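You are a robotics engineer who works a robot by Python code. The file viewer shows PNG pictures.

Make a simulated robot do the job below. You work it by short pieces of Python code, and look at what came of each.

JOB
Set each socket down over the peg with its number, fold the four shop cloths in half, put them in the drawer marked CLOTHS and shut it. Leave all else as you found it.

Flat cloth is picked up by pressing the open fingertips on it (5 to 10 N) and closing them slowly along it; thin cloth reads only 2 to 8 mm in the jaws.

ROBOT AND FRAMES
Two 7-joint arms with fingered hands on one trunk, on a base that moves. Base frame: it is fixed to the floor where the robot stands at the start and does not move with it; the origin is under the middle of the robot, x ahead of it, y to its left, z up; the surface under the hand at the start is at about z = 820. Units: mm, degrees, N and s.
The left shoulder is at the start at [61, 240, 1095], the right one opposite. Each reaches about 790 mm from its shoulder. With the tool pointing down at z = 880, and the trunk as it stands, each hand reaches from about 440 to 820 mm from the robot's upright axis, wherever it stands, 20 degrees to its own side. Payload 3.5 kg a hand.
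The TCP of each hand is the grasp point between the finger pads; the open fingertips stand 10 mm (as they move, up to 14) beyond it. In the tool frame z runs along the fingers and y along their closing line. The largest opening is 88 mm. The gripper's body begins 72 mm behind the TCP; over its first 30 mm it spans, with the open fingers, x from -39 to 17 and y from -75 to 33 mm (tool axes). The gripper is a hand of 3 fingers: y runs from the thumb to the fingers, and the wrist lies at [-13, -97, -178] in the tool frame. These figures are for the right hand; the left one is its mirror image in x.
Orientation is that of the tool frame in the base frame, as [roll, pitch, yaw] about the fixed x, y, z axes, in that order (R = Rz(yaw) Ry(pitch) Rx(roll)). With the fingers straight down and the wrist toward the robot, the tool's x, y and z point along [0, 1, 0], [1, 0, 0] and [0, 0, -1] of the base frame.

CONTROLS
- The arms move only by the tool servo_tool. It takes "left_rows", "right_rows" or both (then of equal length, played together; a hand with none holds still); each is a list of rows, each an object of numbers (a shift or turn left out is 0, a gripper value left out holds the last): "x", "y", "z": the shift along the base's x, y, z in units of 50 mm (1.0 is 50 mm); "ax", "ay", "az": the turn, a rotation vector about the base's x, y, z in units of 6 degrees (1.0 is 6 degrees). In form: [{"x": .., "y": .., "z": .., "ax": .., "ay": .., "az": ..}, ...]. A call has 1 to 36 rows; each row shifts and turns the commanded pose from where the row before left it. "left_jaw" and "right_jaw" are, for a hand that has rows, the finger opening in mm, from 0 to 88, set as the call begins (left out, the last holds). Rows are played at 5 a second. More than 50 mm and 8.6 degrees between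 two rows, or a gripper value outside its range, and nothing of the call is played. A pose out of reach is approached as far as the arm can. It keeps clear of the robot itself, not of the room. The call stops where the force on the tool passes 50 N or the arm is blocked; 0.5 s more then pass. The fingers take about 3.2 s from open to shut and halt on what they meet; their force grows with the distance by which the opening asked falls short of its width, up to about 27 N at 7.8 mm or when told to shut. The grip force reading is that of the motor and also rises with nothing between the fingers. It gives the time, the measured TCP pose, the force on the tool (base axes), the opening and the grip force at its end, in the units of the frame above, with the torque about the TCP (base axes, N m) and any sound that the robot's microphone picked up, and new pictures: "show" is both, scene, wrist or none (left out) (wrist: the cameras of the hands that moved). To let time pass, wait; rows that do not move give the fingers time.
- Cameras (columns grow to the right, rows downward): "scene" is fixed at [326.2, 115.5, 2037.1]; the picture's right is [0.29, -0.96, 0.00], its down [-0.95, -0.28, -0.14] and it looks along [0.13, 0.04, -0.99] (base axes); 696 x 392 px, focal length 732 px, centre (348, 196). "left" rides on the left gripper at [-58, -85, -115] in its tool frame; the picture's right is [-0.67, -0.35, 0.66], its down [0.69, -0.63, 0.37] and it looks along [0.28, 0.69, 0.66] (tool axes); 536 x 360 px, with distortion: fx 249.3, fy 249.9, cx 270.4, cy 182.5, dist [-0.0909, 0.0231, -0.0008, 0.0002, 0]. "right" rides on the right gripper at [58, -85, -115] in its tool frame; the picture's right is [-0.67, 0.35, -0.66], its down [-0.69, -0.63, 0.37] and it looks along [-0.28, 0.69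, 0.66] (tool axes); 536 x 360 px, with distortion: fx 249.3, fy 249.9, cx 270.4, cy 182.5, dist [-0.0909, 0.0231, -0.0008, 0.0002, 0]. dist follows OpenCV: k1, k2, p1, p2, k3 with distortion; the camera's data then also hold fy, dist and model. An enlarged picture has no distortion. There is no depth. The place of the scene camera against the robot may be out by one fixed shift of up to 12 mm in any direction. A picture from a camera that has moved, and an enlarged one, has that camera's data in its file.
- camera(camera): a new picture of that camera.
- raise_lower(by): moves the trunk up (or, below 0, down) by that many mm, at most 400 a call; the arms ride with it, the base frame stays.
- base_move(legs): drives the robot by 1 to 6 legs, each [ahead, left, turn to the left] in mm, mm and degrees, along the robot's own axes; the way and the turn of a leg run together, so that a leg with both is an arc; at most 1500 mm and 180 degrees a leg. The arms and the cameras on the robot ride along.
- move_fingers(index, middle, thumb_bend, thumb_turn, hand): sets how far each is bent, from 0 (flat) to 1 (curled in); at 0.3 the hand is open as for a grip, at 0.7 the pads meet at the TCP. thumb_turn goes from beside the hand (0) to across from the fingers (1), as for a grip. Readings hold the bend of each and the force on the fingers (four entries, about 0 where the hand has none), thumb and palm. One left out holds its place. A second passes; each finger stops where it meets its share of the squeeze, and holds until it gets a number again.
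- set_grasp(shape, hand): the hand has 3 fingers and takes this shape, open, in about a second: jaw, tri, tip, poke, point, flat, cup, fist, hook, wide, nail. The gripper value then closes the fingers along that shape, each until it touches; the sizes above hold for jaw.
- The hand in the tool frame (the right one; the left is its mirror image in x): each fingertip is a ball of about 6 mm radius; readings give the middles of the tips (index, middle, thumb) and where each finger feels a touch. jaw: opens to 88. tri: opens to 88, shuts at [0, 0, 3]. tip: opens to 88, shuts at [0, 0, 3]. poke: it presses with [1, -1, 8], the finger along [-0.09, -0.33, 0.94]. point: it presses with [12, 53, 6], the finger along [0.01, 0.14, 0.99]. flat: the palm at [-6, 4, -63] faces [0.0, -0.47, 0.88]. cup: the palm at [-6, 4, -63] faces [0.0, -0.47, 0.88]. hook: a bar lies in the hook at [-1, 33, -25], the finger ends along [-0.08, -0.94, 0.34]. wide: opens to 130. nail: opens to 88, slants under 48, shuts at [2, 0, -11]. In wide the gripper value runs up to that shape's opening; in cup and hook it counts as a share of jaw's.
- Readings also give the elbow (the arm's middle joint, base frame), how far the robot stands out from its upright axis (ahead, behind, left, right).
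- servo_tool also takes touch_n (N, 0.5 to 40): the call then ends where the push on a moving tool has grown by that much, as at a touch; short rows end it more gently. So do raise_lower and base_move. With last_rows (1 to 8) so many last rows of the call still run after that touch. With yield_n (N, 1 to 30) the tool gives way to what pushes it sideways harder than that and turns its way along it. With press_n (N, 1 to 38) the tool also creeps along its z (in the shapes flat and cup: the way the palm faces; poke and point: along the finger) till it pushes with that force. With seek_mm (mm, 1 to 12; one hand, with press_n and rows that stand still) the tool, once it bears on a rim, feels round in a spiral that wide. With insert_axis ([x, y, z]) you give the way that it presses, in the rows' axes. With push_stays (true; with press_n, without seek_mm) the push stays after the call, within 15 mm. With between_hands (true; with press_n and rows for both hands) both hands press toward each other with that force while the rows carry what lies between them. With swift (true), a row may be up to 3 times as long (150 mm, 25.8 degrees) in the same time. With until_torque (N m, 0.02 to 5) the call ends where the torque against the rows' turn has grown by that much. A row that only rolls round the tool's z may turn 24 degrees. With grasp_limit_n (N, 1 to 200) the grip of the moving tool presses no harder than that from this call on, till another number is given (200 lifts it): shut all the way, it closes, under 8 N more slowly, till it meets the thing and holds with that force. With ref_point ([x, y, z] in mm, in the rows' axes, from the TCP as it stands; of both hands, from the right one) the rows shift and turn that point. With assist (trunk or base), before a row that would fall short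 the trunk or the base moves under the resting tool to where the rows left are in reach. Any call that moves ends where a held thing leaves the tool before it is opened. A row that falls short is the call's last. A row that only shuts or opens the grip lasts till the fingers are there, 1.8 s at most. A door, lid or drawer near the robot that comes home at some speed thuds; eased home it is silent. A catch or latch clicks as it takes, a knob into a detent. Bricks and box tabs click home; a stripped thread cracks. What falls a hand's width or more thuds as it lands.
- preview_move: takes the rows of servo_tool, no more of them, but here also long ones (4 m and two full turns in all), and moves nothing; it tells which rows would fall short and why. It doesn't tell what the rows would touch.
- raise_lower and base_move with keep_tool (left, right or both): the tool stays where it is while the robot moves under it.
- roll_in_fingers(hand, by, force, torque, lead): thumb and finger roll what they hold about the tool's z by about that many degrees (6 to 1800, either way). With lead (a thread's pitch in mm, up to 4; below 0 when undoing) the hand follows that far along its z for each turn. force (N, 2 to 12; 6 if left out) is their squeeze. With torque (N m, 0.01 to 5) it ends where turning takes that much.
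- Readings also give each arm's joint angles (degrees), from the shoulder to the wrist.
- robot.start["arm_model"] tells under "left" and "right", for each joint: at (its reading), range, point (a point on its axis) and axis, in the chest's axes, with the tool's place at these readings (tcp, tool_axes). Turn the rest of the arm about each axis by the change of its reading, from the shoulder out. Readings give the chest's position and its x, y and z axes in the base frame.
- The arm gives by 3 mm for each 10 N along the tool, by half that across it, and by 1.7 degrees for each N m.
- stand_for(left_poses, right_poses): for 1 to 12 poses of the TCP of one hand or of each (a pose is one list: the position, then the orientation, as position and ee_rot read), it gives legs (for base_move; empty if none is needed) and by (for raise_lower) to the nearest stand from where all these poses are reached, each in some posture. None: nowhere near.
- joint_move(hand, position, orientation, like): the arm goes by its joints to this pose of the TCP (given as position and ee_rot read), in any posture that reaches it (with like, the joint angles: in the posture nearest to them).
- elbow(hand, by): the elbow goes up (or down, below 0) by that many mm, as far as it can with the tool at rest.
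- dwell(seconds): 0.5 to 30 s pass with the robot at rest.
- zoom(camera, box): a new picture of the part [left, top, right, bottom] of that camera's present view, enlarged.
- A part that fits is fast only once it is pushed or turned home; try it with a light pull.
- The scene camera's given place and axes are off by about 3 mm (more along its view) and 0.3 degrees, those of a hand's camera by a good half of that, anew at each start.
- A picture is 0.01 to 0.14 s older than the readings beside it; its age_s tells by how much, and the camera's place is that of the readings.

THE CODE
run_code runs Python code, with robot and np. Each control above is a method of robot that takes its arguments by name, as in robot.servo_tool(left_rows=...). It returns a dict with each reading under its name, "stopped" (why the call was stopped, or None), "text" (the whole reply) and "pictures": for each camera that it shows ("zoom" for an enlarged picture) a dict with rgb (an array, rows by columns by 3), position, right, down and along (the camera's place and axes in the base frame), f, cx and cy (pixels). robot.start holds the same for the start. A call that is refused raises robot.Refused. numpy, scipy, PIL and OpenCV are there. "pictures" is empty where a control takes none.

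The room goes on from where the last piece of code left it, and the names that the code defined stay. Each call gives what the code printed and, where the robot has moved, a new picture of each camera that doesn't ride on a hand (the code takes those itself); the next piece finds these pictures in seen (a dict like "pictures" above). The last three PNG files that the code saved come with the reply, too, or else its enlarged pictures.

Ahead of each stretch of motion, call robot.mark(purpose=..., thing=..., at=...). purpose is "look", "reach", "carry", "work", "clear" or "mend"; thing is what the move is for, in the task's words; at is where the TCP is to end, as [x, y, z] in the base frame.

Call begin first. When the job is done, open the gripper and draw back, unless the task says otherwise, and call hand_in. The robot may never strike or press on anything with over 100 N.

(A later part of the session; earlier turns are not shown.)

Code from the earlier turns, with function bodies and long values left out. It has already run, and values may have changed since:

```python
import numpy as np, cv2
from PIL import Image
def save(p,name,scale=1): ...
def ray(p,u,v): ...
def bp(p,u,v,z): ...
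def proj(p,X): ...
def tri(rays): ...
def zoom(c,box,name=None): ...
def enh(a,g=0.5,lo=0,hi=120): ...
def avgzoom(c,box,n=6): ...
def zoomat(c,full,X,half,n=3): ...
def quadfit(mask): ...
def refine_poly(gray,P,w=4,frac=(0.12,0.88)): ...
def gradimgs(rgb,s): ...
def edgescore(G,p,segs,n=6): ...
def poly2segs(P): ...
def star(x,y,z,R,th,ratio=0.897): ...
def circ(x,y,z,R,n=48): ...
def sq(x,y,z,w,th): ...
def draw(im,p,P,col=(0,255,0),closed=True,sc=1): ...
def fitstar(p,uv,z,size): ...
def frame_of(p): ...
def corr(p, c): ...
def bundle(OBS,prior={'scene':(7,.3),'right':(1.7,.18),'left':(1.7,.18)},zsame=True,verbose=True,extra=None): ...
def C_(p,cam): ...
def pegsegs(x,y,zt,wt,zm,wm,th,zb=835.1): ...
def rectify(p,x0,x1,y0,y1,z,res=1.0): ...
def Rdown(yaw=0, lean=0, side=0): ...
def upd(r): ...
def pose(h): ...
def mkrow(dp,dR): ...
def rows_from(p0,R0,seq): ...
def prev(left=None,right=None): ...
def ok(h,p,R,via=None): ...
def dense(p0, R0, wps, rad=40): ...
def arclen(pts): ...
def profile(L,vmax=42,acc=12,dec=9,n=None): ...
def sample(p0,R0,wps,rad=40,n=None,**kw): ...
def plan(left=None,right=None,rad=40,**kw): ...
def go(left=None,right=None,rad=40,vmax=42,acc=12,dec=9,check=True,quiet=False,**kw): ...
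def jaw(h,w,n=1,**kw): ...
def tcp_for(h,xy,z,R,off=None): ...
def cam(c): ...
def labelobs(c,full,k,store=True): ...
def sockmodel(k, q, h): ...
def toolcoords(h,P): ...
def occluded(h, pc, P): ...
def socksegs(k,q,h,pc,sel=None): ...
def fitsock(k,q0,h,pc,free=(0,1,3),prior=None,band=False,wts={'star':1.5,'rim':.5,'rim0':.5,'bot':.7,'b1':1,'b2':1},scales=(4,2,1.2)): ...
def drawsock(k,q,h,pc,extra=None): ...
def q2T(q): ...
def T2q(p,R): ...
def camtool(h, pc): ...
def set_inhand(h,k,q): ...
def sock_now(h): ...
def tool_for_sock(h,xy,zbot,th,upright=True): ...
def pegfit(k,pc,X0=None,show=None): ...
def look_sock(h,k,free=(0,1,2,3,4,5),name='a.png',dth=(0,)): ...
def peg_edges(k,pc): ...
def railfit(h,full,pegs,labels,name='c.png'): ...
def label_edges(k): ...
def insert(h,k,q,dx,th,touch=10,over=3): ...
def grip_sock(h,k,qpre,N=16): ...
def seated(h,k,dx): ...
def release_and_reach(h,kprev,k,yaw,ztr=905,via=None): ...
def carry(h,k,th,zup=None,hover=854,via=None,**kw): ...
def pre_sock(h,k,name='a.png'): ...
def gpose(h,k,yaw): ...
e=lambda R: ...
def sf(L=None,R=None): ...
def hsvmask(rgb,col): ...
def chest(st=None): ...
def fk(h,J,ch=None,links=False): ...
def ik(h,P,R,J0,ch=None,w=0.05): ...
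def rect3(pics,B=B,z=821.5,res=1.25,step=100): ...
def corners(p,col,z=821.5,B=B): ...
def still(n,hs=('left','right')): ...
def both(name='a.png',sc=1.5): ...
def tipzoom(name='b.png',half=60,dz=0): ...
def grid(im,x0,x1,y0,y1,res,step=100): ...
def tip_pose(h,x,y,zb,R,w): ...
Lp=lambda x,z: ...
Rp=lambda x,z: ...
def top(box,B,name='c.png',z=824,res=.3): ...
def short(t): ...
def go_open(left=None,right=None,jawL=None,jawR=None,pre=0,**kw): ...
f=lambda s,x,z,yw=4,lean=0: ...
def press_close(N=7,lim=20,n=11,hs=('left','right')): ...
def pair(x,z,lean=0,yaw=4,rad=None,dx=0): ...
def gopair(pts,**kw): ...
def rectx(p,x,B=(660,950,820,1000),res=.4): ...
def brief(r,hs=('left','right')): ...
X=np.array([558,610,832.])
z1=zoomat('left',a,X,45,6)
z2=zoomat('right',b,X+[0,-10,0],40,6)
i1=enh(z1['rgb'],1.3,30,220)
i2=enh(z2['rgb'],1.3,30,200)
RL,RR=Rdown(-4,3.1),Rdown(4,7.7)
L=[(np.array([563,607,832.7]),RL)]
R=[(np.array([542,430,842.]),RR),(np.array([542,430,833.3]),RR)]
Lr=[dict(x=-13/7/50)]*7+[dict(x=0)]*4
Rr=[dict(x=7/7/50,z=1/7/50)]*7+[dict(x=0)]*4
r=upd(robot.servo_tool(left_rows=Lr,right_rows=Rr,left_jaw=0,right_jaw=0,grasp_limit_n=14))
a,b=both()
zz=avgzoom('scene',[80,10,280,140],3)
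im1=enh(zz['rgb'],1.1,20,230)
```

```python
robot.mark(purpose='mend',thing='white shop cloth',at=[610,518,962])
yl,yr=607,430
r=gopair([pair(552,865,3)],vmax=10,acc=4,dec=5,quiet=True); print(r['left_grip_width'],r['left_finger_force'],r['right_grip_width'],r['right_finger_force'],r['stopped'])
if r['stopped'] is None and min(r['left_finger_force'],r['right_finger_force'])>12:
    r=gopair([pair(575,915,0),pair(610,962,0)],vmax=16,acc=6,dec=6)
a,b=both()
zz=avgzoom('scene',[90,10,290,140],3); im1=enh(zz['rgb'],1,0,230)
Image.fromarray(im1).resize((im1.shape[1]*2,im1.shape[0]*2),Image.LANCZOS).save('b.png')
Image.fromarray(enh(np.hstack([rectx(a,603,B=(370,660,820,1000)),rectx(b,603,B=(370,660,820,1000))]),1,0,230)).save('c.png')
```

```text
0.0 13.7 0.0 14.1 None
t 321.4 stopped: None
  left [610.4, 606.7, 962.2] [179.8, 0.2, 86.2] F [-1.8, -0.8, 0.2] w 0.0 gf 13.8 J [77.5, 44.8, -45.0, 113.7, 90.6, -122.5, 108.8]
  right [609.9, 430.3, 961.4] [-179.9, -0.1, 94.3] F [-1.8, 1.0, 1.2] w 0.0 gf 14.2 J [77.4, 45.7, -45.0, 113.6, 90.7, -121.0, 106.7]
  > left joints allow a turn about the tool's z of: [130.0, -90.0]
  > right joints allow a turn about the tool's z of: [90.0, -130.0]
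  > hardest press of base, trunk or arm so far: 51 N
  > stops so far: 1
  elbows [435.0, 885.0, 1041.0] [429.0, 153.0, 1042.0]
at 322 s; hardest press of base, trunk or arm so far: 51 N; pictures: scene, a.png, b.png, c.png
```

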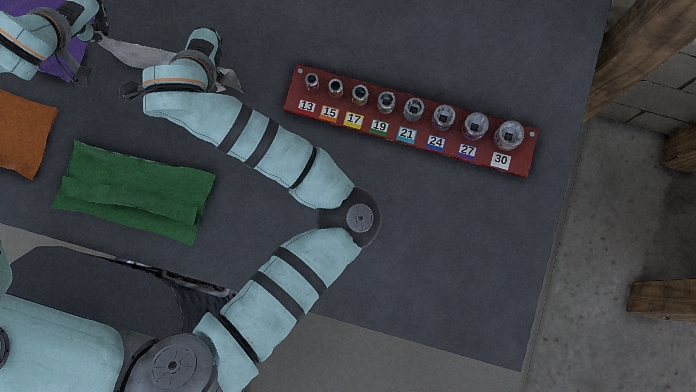

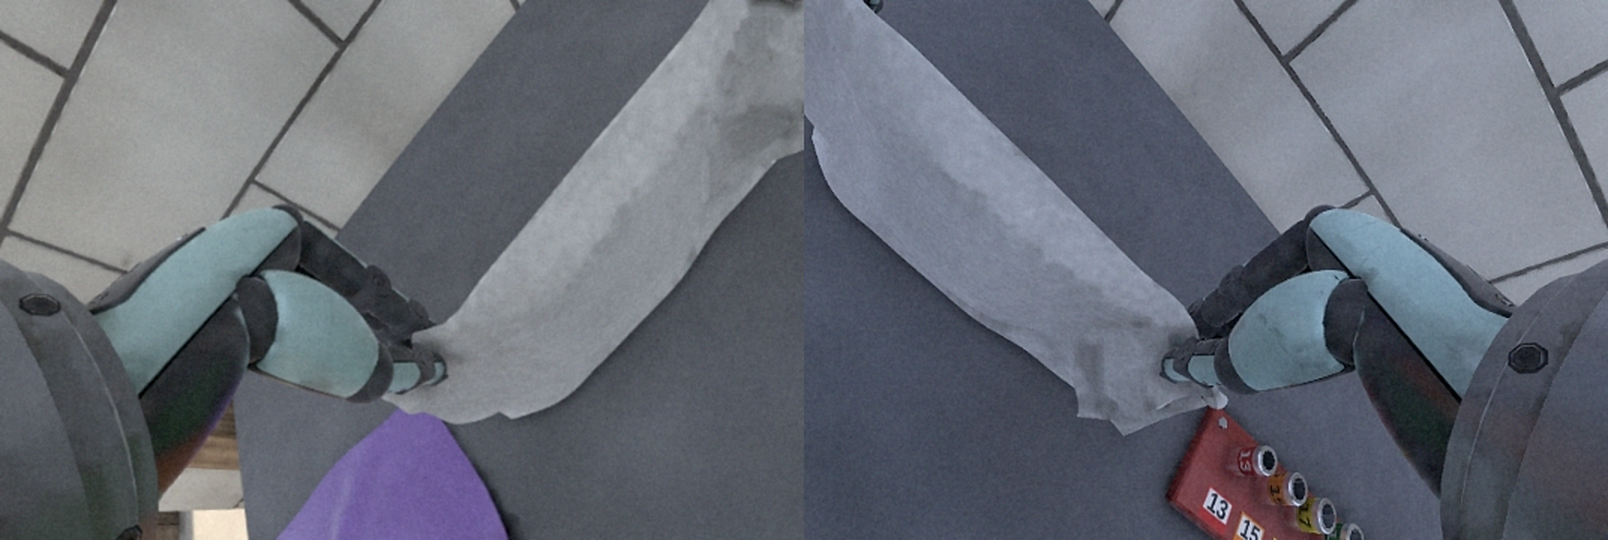

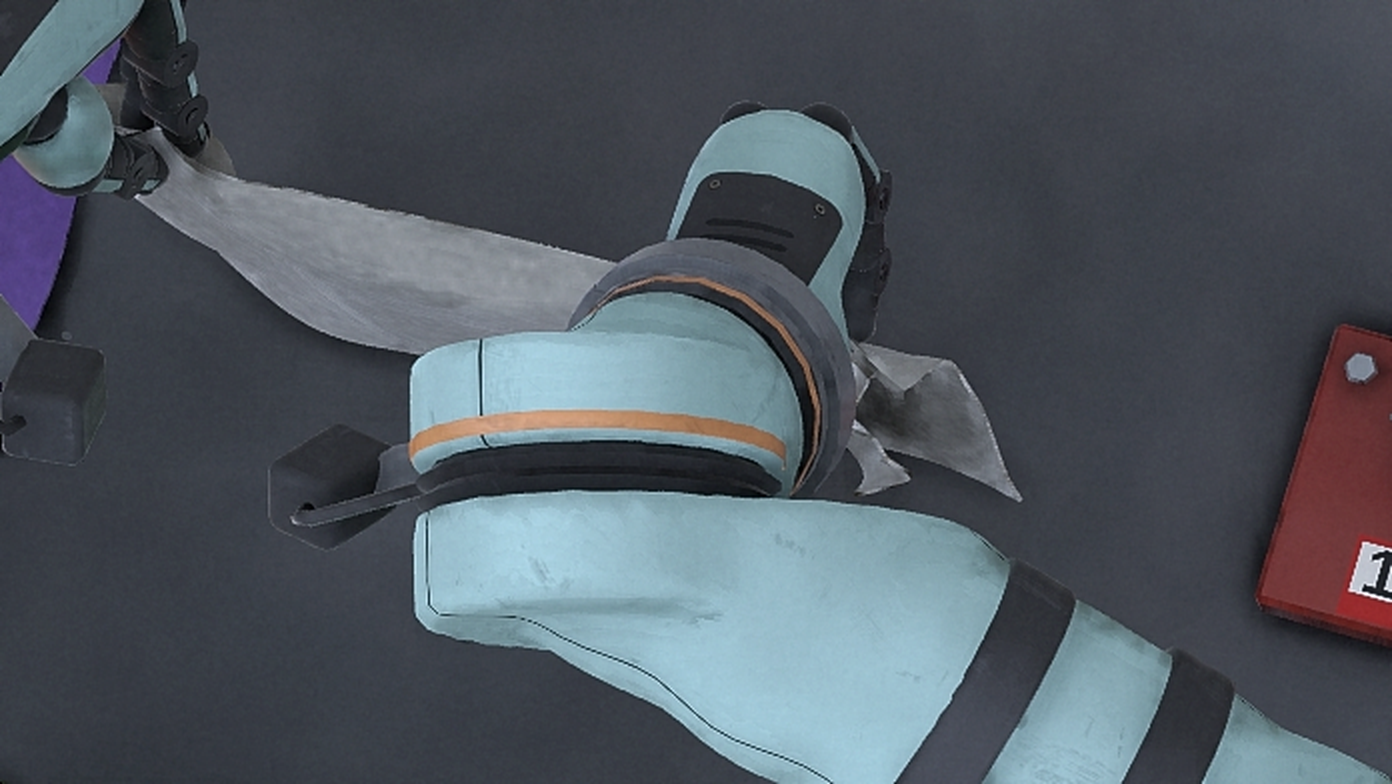

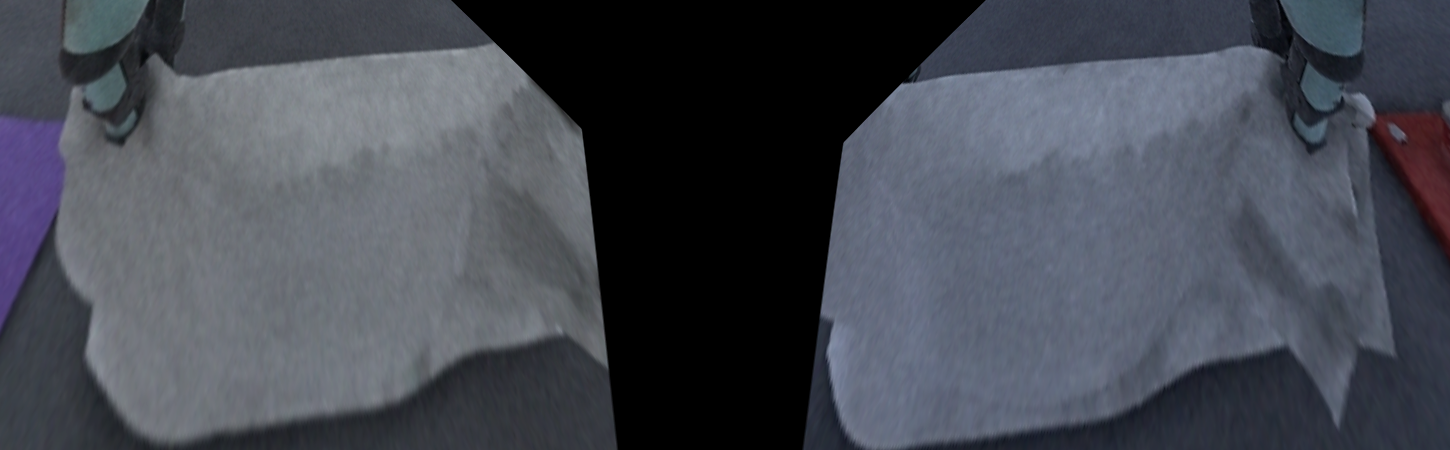

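```python
robot.mark(purpose='work',thing='white shop cloth',at=[560,518,846])
pts=[pair(690,950,0),pair(692,925,0),pair(635,897,8),pair(590,866,22)]
r=gopair(pts,rad=14,vmax=15,acc=5,dec=6)
if min(r['left_elbow'][2],r['right_elbow'][2])>945:
    r=gopair([pair(560,846,38)],vmax=12,acc=6,dec=4)
a,b=both()
zz=avgzoom('scene',[80,10,280,140],3); im1=enh(zz['rgb'],1,0,230)
Image.fromarray(im1).resize((im1.shape[1]*2,im1.shape[0]*2),Image.LANCZOS).save('b.png')
```

```text
t 326.1 stopped: None
  left [589.0, 607.7, 866.0] [158.4, -0.4, 86.0] F [0.1, -1.4, 2.2] w 0.0 gf 13.8 J [55.2, 42.5, -53.4, 127.1, 40.2, -109.1, 106.9]
  right [589.8, 429.9, 865.5] [158.4, -0.2, 94.0] F [-1.3, 0.7, 0.4] w 0.0 gf 14.1 J [54.6, 43.5, -52.8, 127.1, 39.6, -106.7, 105.6]
  > left joints allow a turn about the tool's z of: [320.0, -70.0]
  > right joints allow a turn about the tool's z of: [80.0, -320.0]
  > hardest press of base, trunk or arm so far: 51 N
  > stops so far: 1
  elbows [377.0, 906.0, 937.0] [370.0, 132.0, 938.0]
at 326 s; hardest press of base, trunk or arm so far: 51 N; pictures: scene, a.png, b.png
```

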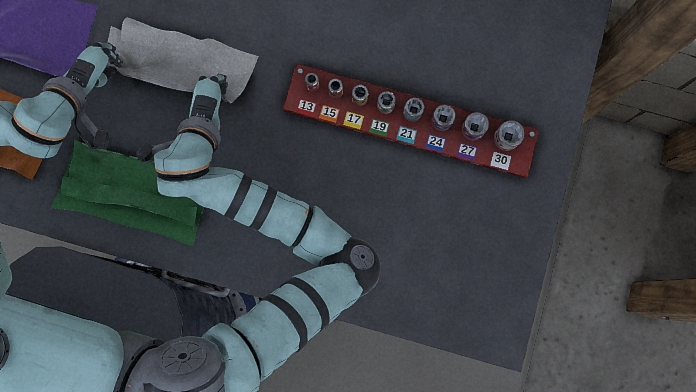

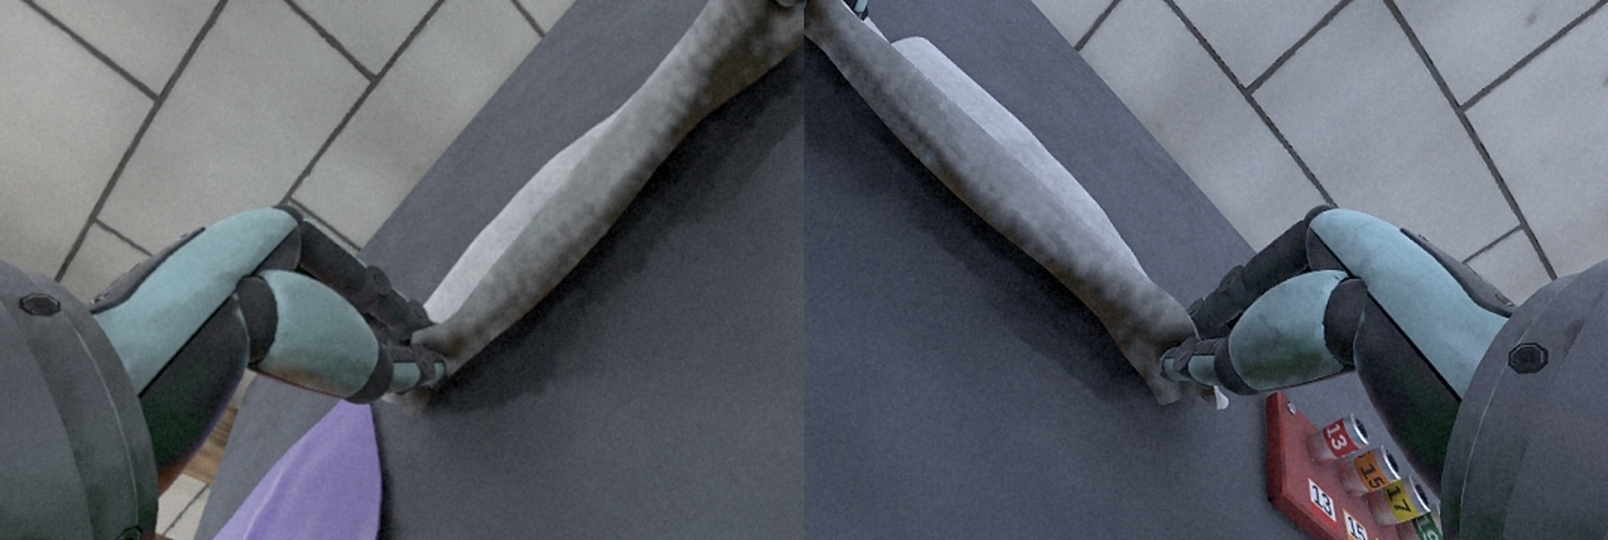

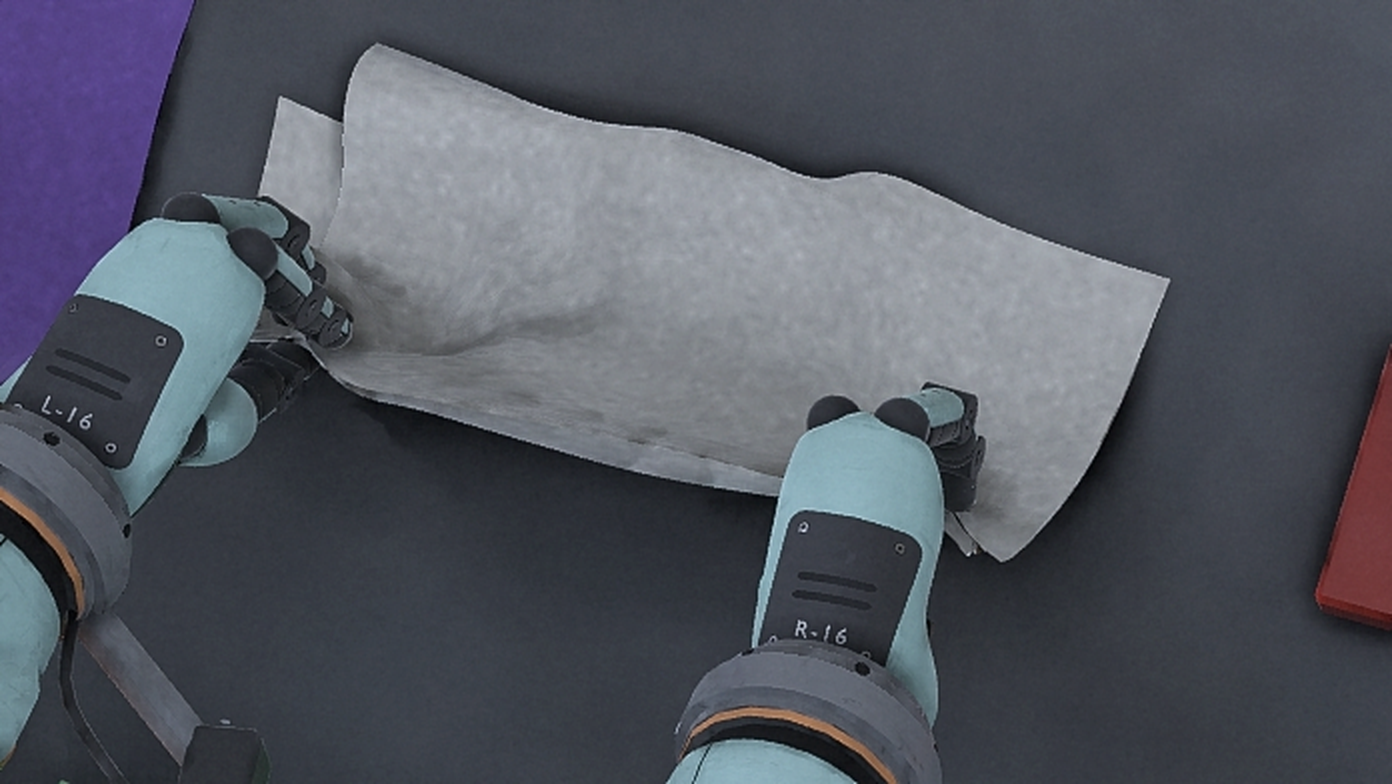

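```python
r=upd(robot.elbow(hand='left',by=55)); print(r['left_elbow'],r['stopped'])
r=upd(robot.elbow(hand='right',by=55)); print(r['right_elbow'],r['stopped'])
r=gopair([pair(562,857,32)],vmax=10,acc=5,dec=4)
a,b=both()
zz=avgzoom('scene',[80,10,280,140],3); im1=enh(zz['rgb'],1,0,230)
Image.fromarray(im1).resize((im1.shape[1]*2,im1.shape[0]*2),Image.LANCZOS).save('b.png')
```

```text
[400.0, 915.0, 988.0] None
[392.0, 123.0, 986.0] None
t 329.8 stopped: None
  left [561.9, 607.0, 856.7] [147.5, 0.3, 85.6] F [1.1, 0.2, 0.8] w 0.0 gf 14.1 J [58.5, 47.3, -70.5, 132.7, 24.1, -110.6, 122.9]
  right [561.4, 429.6, 856.5] [148.1, 0.1, 93.9] F [-1.1, 0.4, 0.9] w 0.0 gf 14.0 J [58.3, 48.3, -70.0, 133.0, 24.5, -109.6, 121.9]
  > left joints allow a turn about the tool's z of: [210.0, -80.0]
  > right joints allow a turn about the tool's z of: [80.0, -210.0]
  > hardest press of base, trunk or arm so far: 51 N
  > stops so far: 1
  elbows [379.0, 921.0, 956.0] [373.0, 118.0, 958.0]
at 330 s; hardest press of base, trunk or arm so far: 51 N; pictures: scene, a.png, b.png
```

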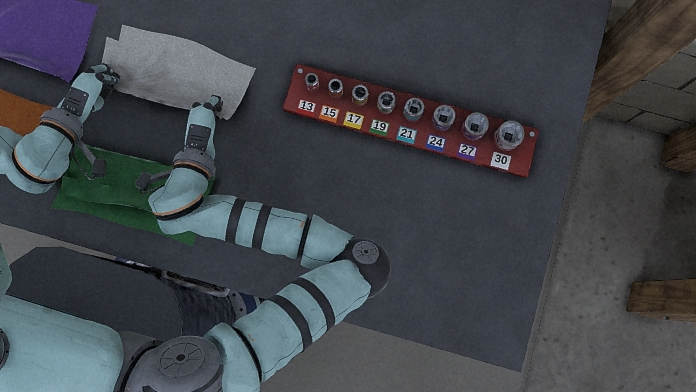

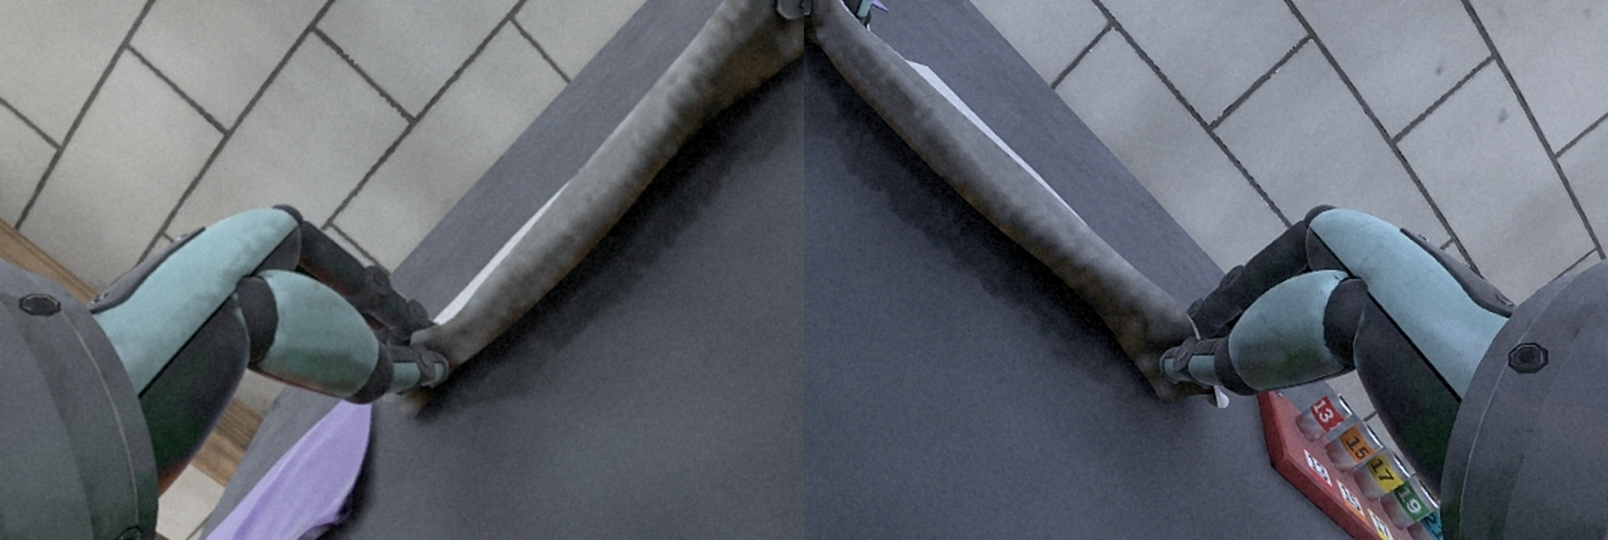

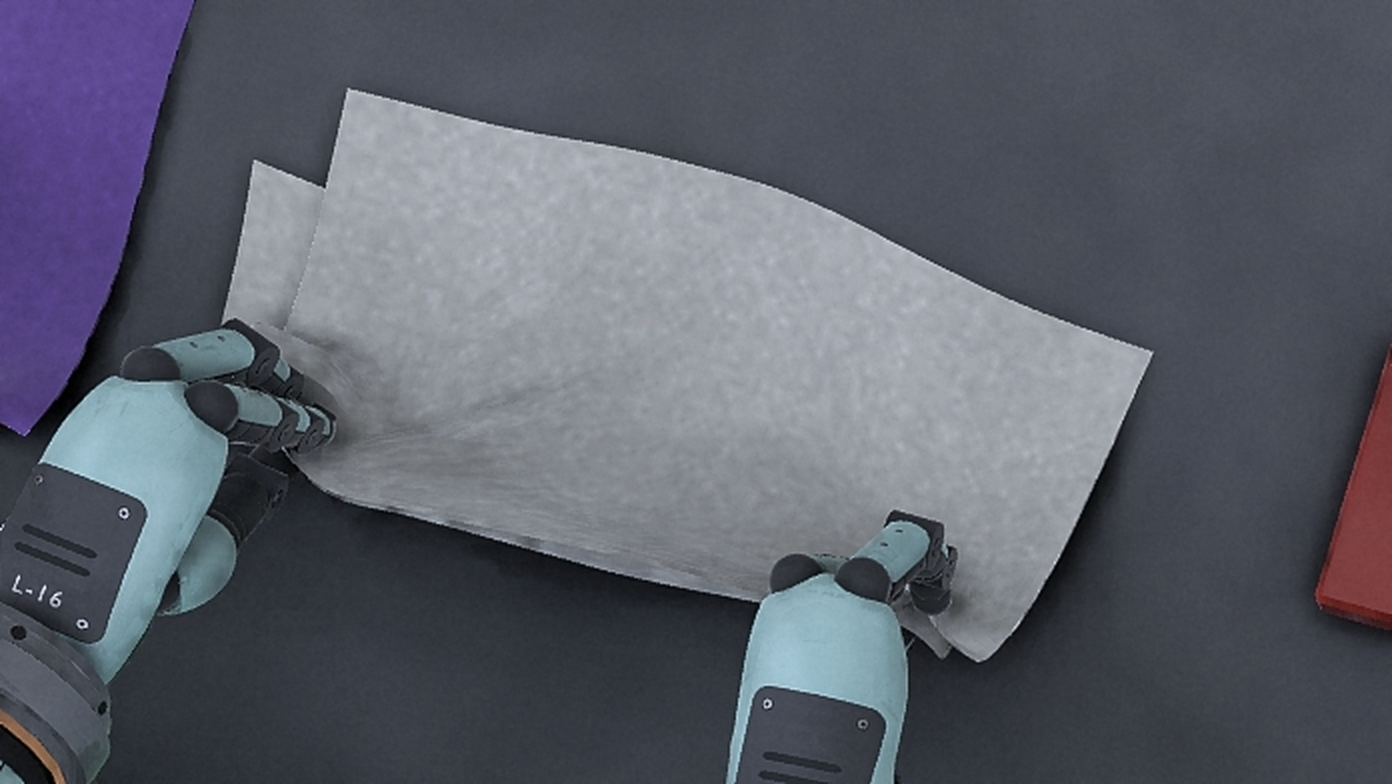

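```python
r=gopair([pair(553,845,33)],vmax=8,acc=5,dec=4,quiet=True); print(r['left_elbow'],r['right_elbow'],r['stopped'])
robot.mark(purpose='clear',thing='white shop cloth',at=[525,518,905])
rows=[dict(x=-14/7/50,z=13/7/50)]*7
r=upd(robot.servo_tool(left_rows=rows,right_rows=rows,left_jaw=48,right_jaw=48)); print(r['left_position'],r['left_contact_force'],r['right_contact_force'],r['stopped'])
r=gopair([pair(528,880,24),pair(530,910,0)],rad=15,vmax=14,acc=5,dec=6)
a,b=both()
zz=avgzoom('scene',[80,10,280,140],3); im1=enh(zz['rgb'],1,0,230)
Image.fromarray(im1).resize((im1.shape[1]*2,im1.shape[0]*2),Image.LANCZOS).save('b.png')
Image.fromarray(enh(rect3([a,b],B=(400,720,350,680),z=826,res=.45,step=50),1,0,230)).save('c.png')
```

```text
[376.0, 919.0, 947.0] [366.0, 117.0, 948.0] None
[539.0, 606.6, 858.4] [0.9, 0.6, 0.1] [-0.7, 0.4, 2.0] None
t 336.2 stopped: None
  left [529.8, 607.0, 909.6] [-179.9, -0.2, 85.8] F [-0.5, 0.3, 0.9] w 46.9 gf 0.1 J [67.6, 44.1, -47.2, 130.9, 90.9, -134.1, 125.5]
  right [530.3, 429.8, 909.6] [179.8, 0.3, 94.2] F [-1.1, 0.2, 0.9] w 46.5 gf 0.0 J [68.3, 46.3, -48.3, 131.3, 89.4, -130.4, 123.4]
  > left joints allow a turn about the tool's z of: [150.0, -30.0]
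  > right joints allow a turn about the tool's z of: [30.0, -150.0]
  > hardest press of base, trunk or arm so far: 51 N
  > stops so far: 1
  elbows [414.0, 896.0, 993.0] [409.0, 138.0, 1001.0]
at 336 s; hardest press of base, trunk or arm so far: 51 N; pictures: scene, a.png, b.png, c.png
```

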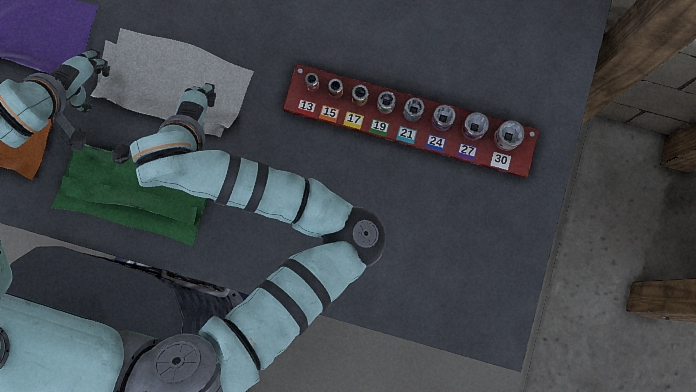

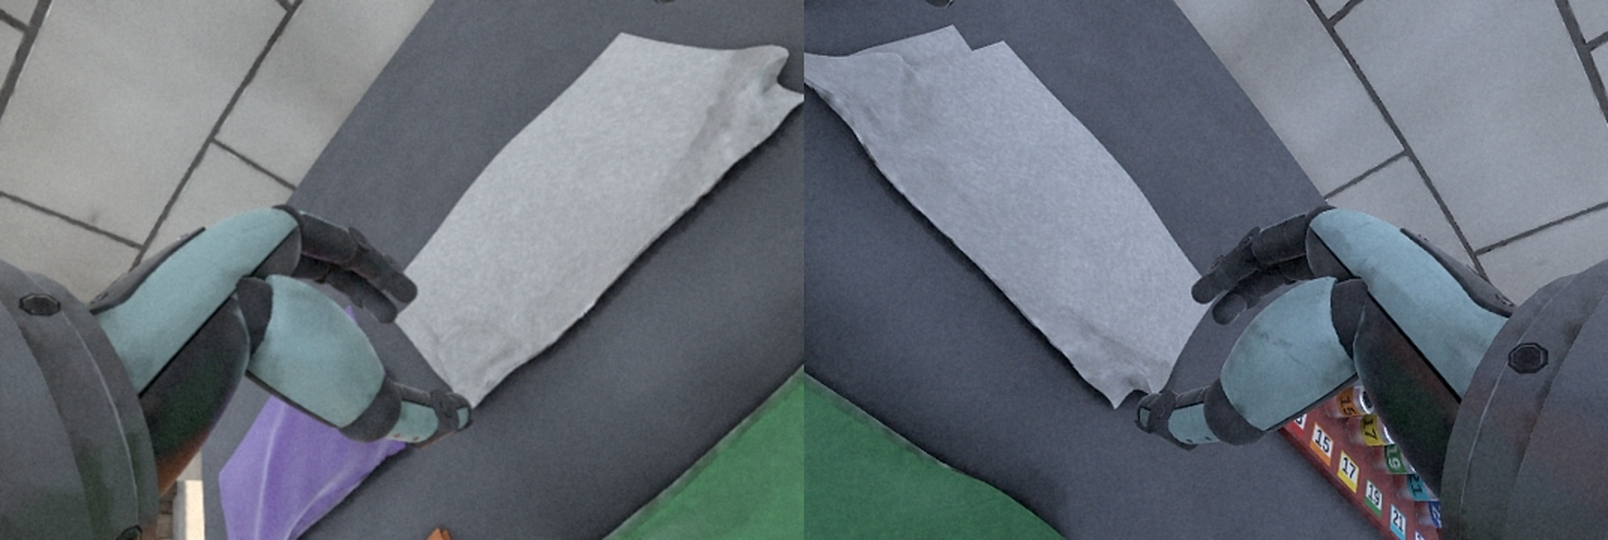

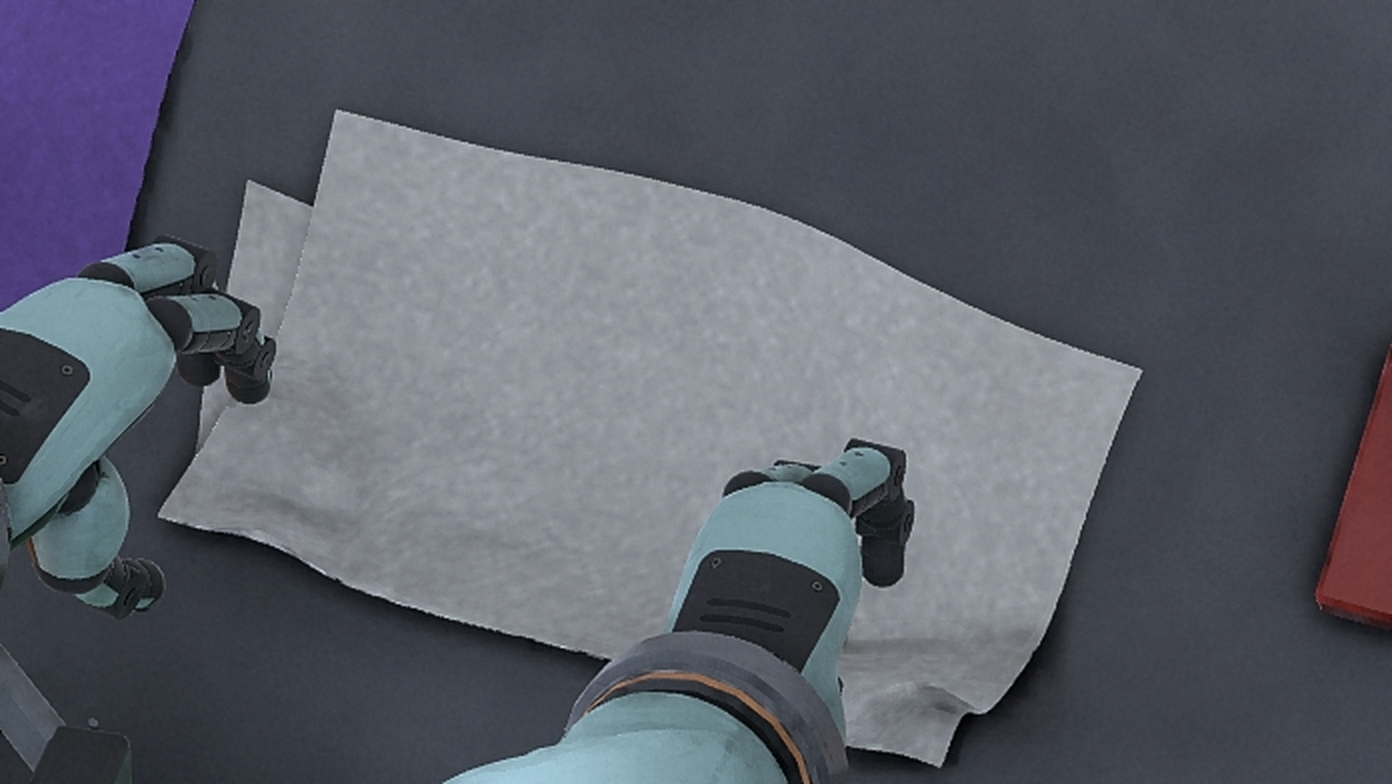

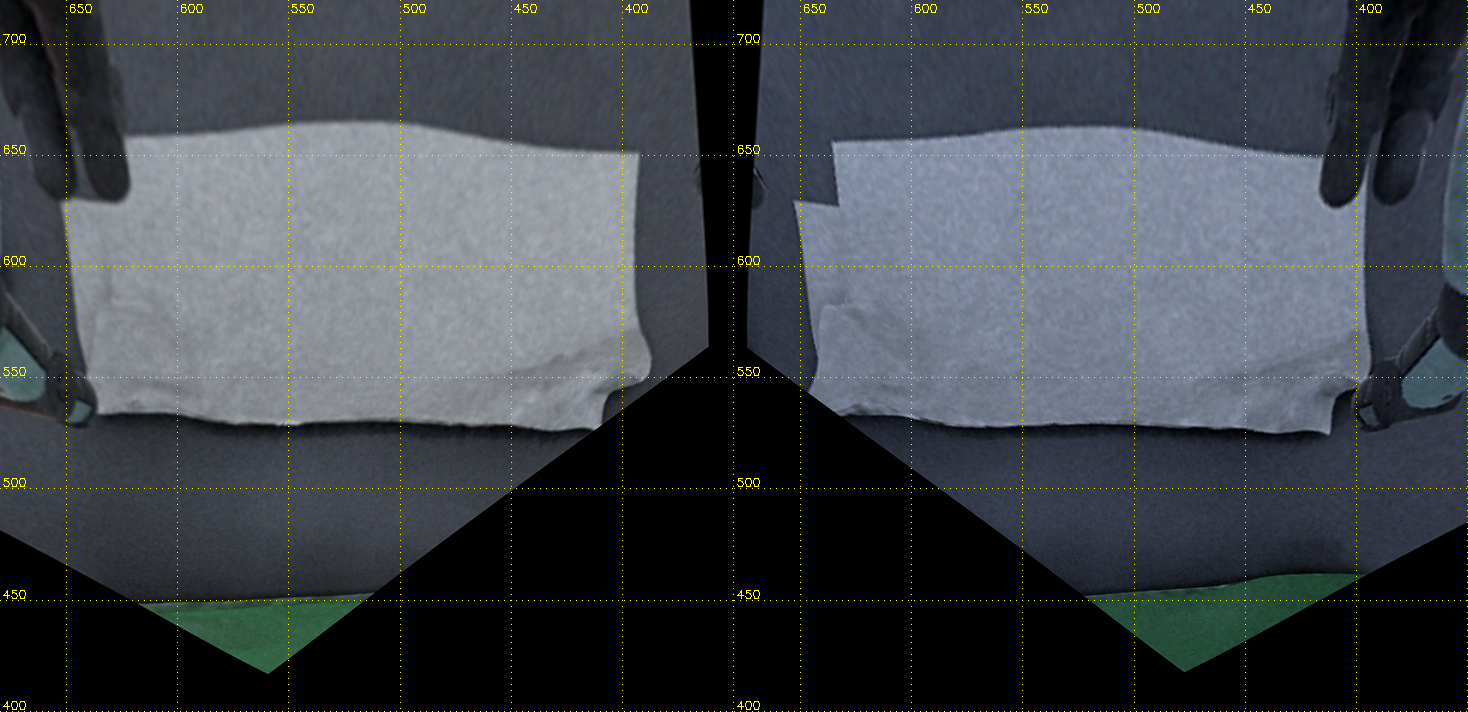

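```python
robot.mark(purpose='mend',thing='green shop cloth',at=[440,520,833])
r=upd(robot.base_move(legs=[[-96,0,0.4]])); print(r['robot x, y, heading'],r['stopped'],r['left_position'],r['right_position'])
a,b=both()
zz=avgzoom('scene',[40,130,240,260],3); im1=enh(zz['rgb'],.7,0,200)
Image.fromarray(im1).resize((im1.shape[1]*2,im1.shape[0]*2),Image.LANCZOS).save('b.png')
Image.fromarray(enh(rect3([a,b],B=(300,560,350,700),z=828,res=.45,step=50),.7,0,200)).save('c.png')
```

```text
[-26.1, 522.7, 0.2] None [432.5, 611.2, 909.3] [434.1, 434.0, 909.5]
at 338 s; hardest press of base, trunk or arm so far: 51 N; pictures: scene, a.png, b.png, c.png
```

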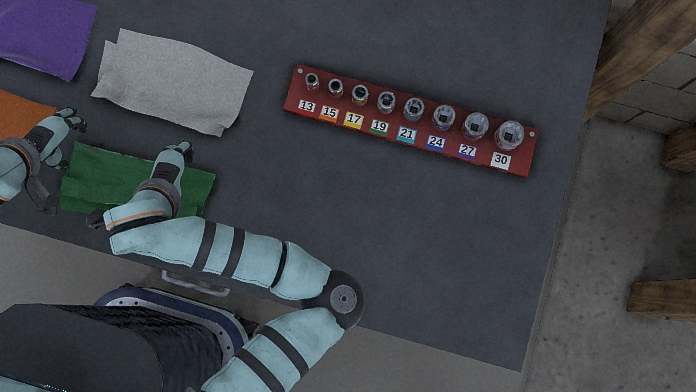

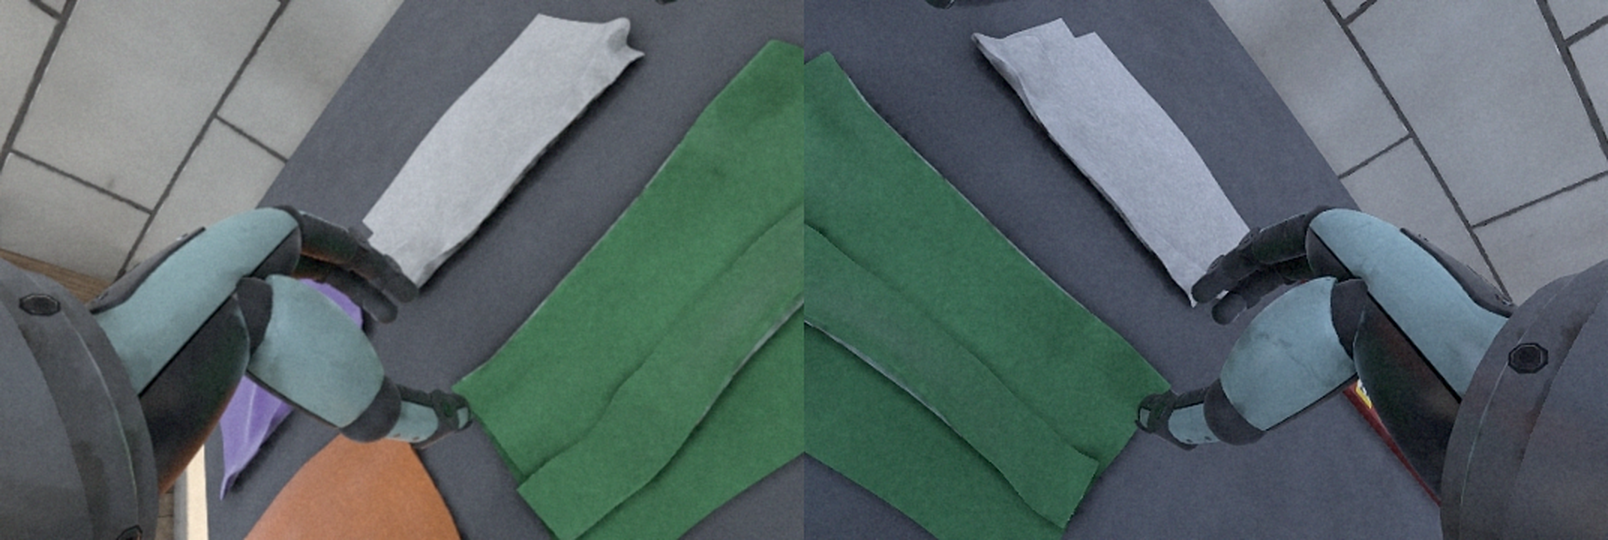

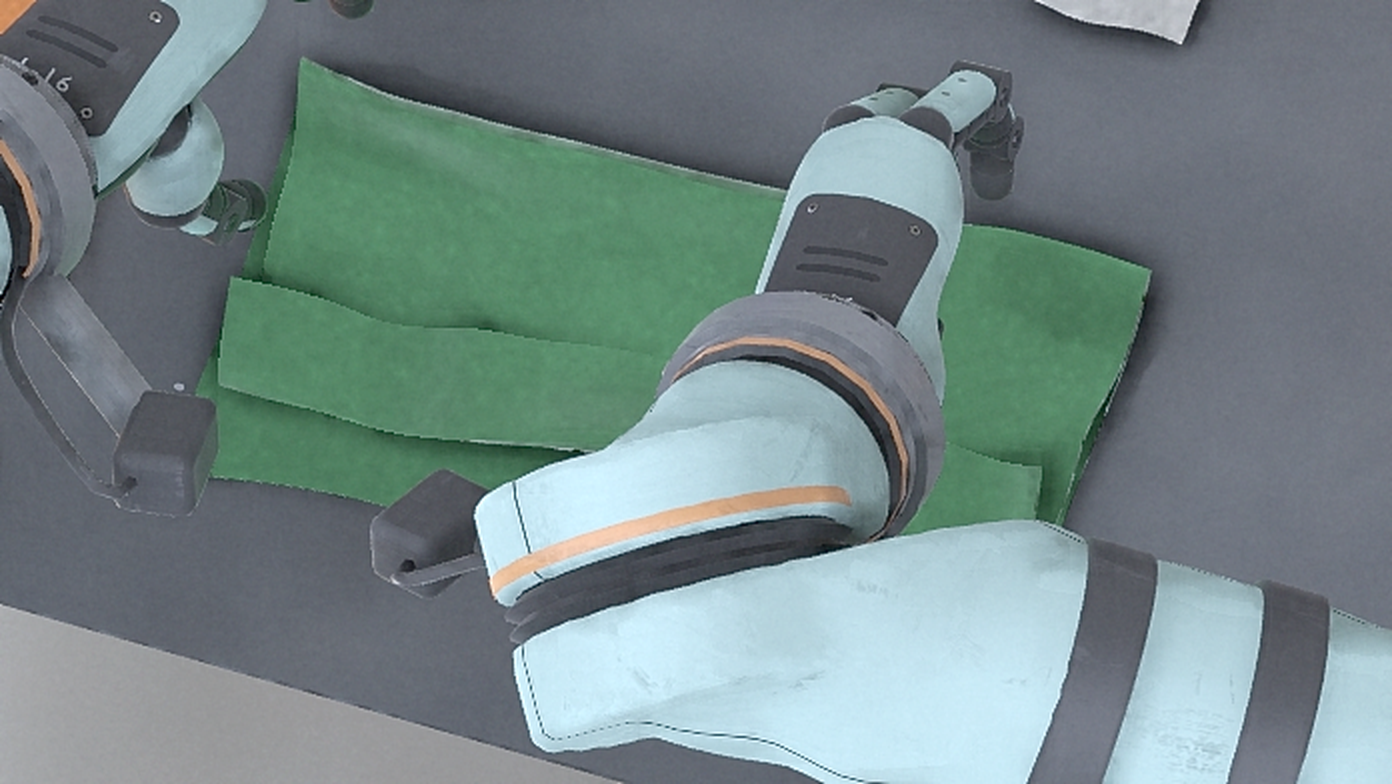

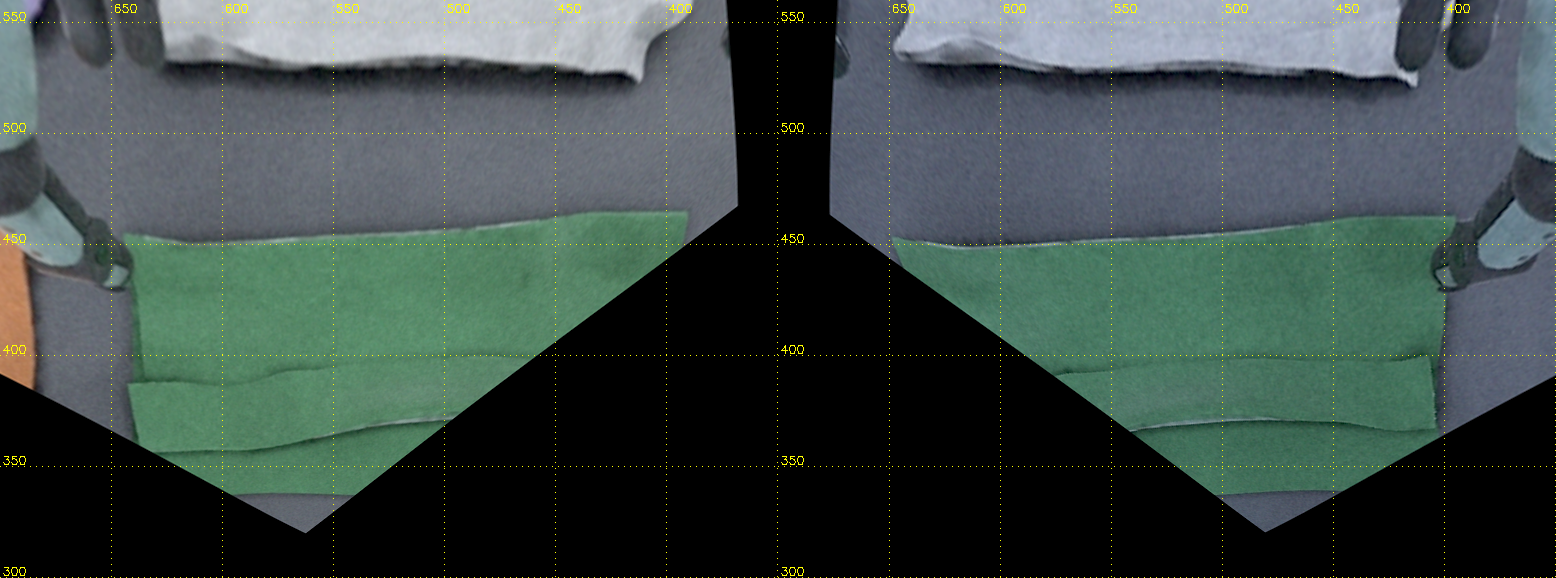

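```python
RL,RR=Rdown(-1,-3.4),Rdown(6,-3.4)
L=[(np.array([435,612,865.]),RL),(np.array([435,612,832.7]),RL)]
R=[(np.array([447.5,429,865.]),RR),(np.array([447.5,429,831.6]),RR)]
r=go_open(left=L,right=R,jawL=42,jawR=42,rad=15,vmax=14,acc=6,dec=3)
a,b=both(); tipzoom('b.png',60)
zz=avgzoom('scene',[40,110,240,240],3); im1=enh(zz['rgb'],.7,0,200)
Image.fromarray(im1).resize((im1.shape[1]*2,im1.shape[0]*2),Image.LANCZOS).save('c.png')
```

```text
t 339.9 stopped: None
  left [434.1, 612.2, 832.7] [-176.7, 0.2, 88.8] F [-0.9, -1.2, 2.2] w 41.6 gf 0.0 J [57.1, 40.4, -50.0, 125.7, 75.0, -125.7, 117.5]
  right [447.2, 428.9, 831.4] [-176.6, -0.2, 96.0] F [-1.0, -0.1, 2.5] w 41.2 gf 0.0 J [56.9, 43.4, -49.1, 124.1, 72.4, -116.8, 107.0]
  > left joints allow a turn about the tool's z of: [170.0, -30.0]
  > right joints allow a turn about the tool's z of: [30.0, -170.0]
  > hardest press of base, trunk or arm so far: 51 N
  > stops so far: 1
  elbows [286.0, 897.0, 939.0] [285.0, 138.0, 947.0]
at 340 s; hardest press of base, trunk or arm so far: 51 N; pictures: scene, a.png, b.png, c.png
```

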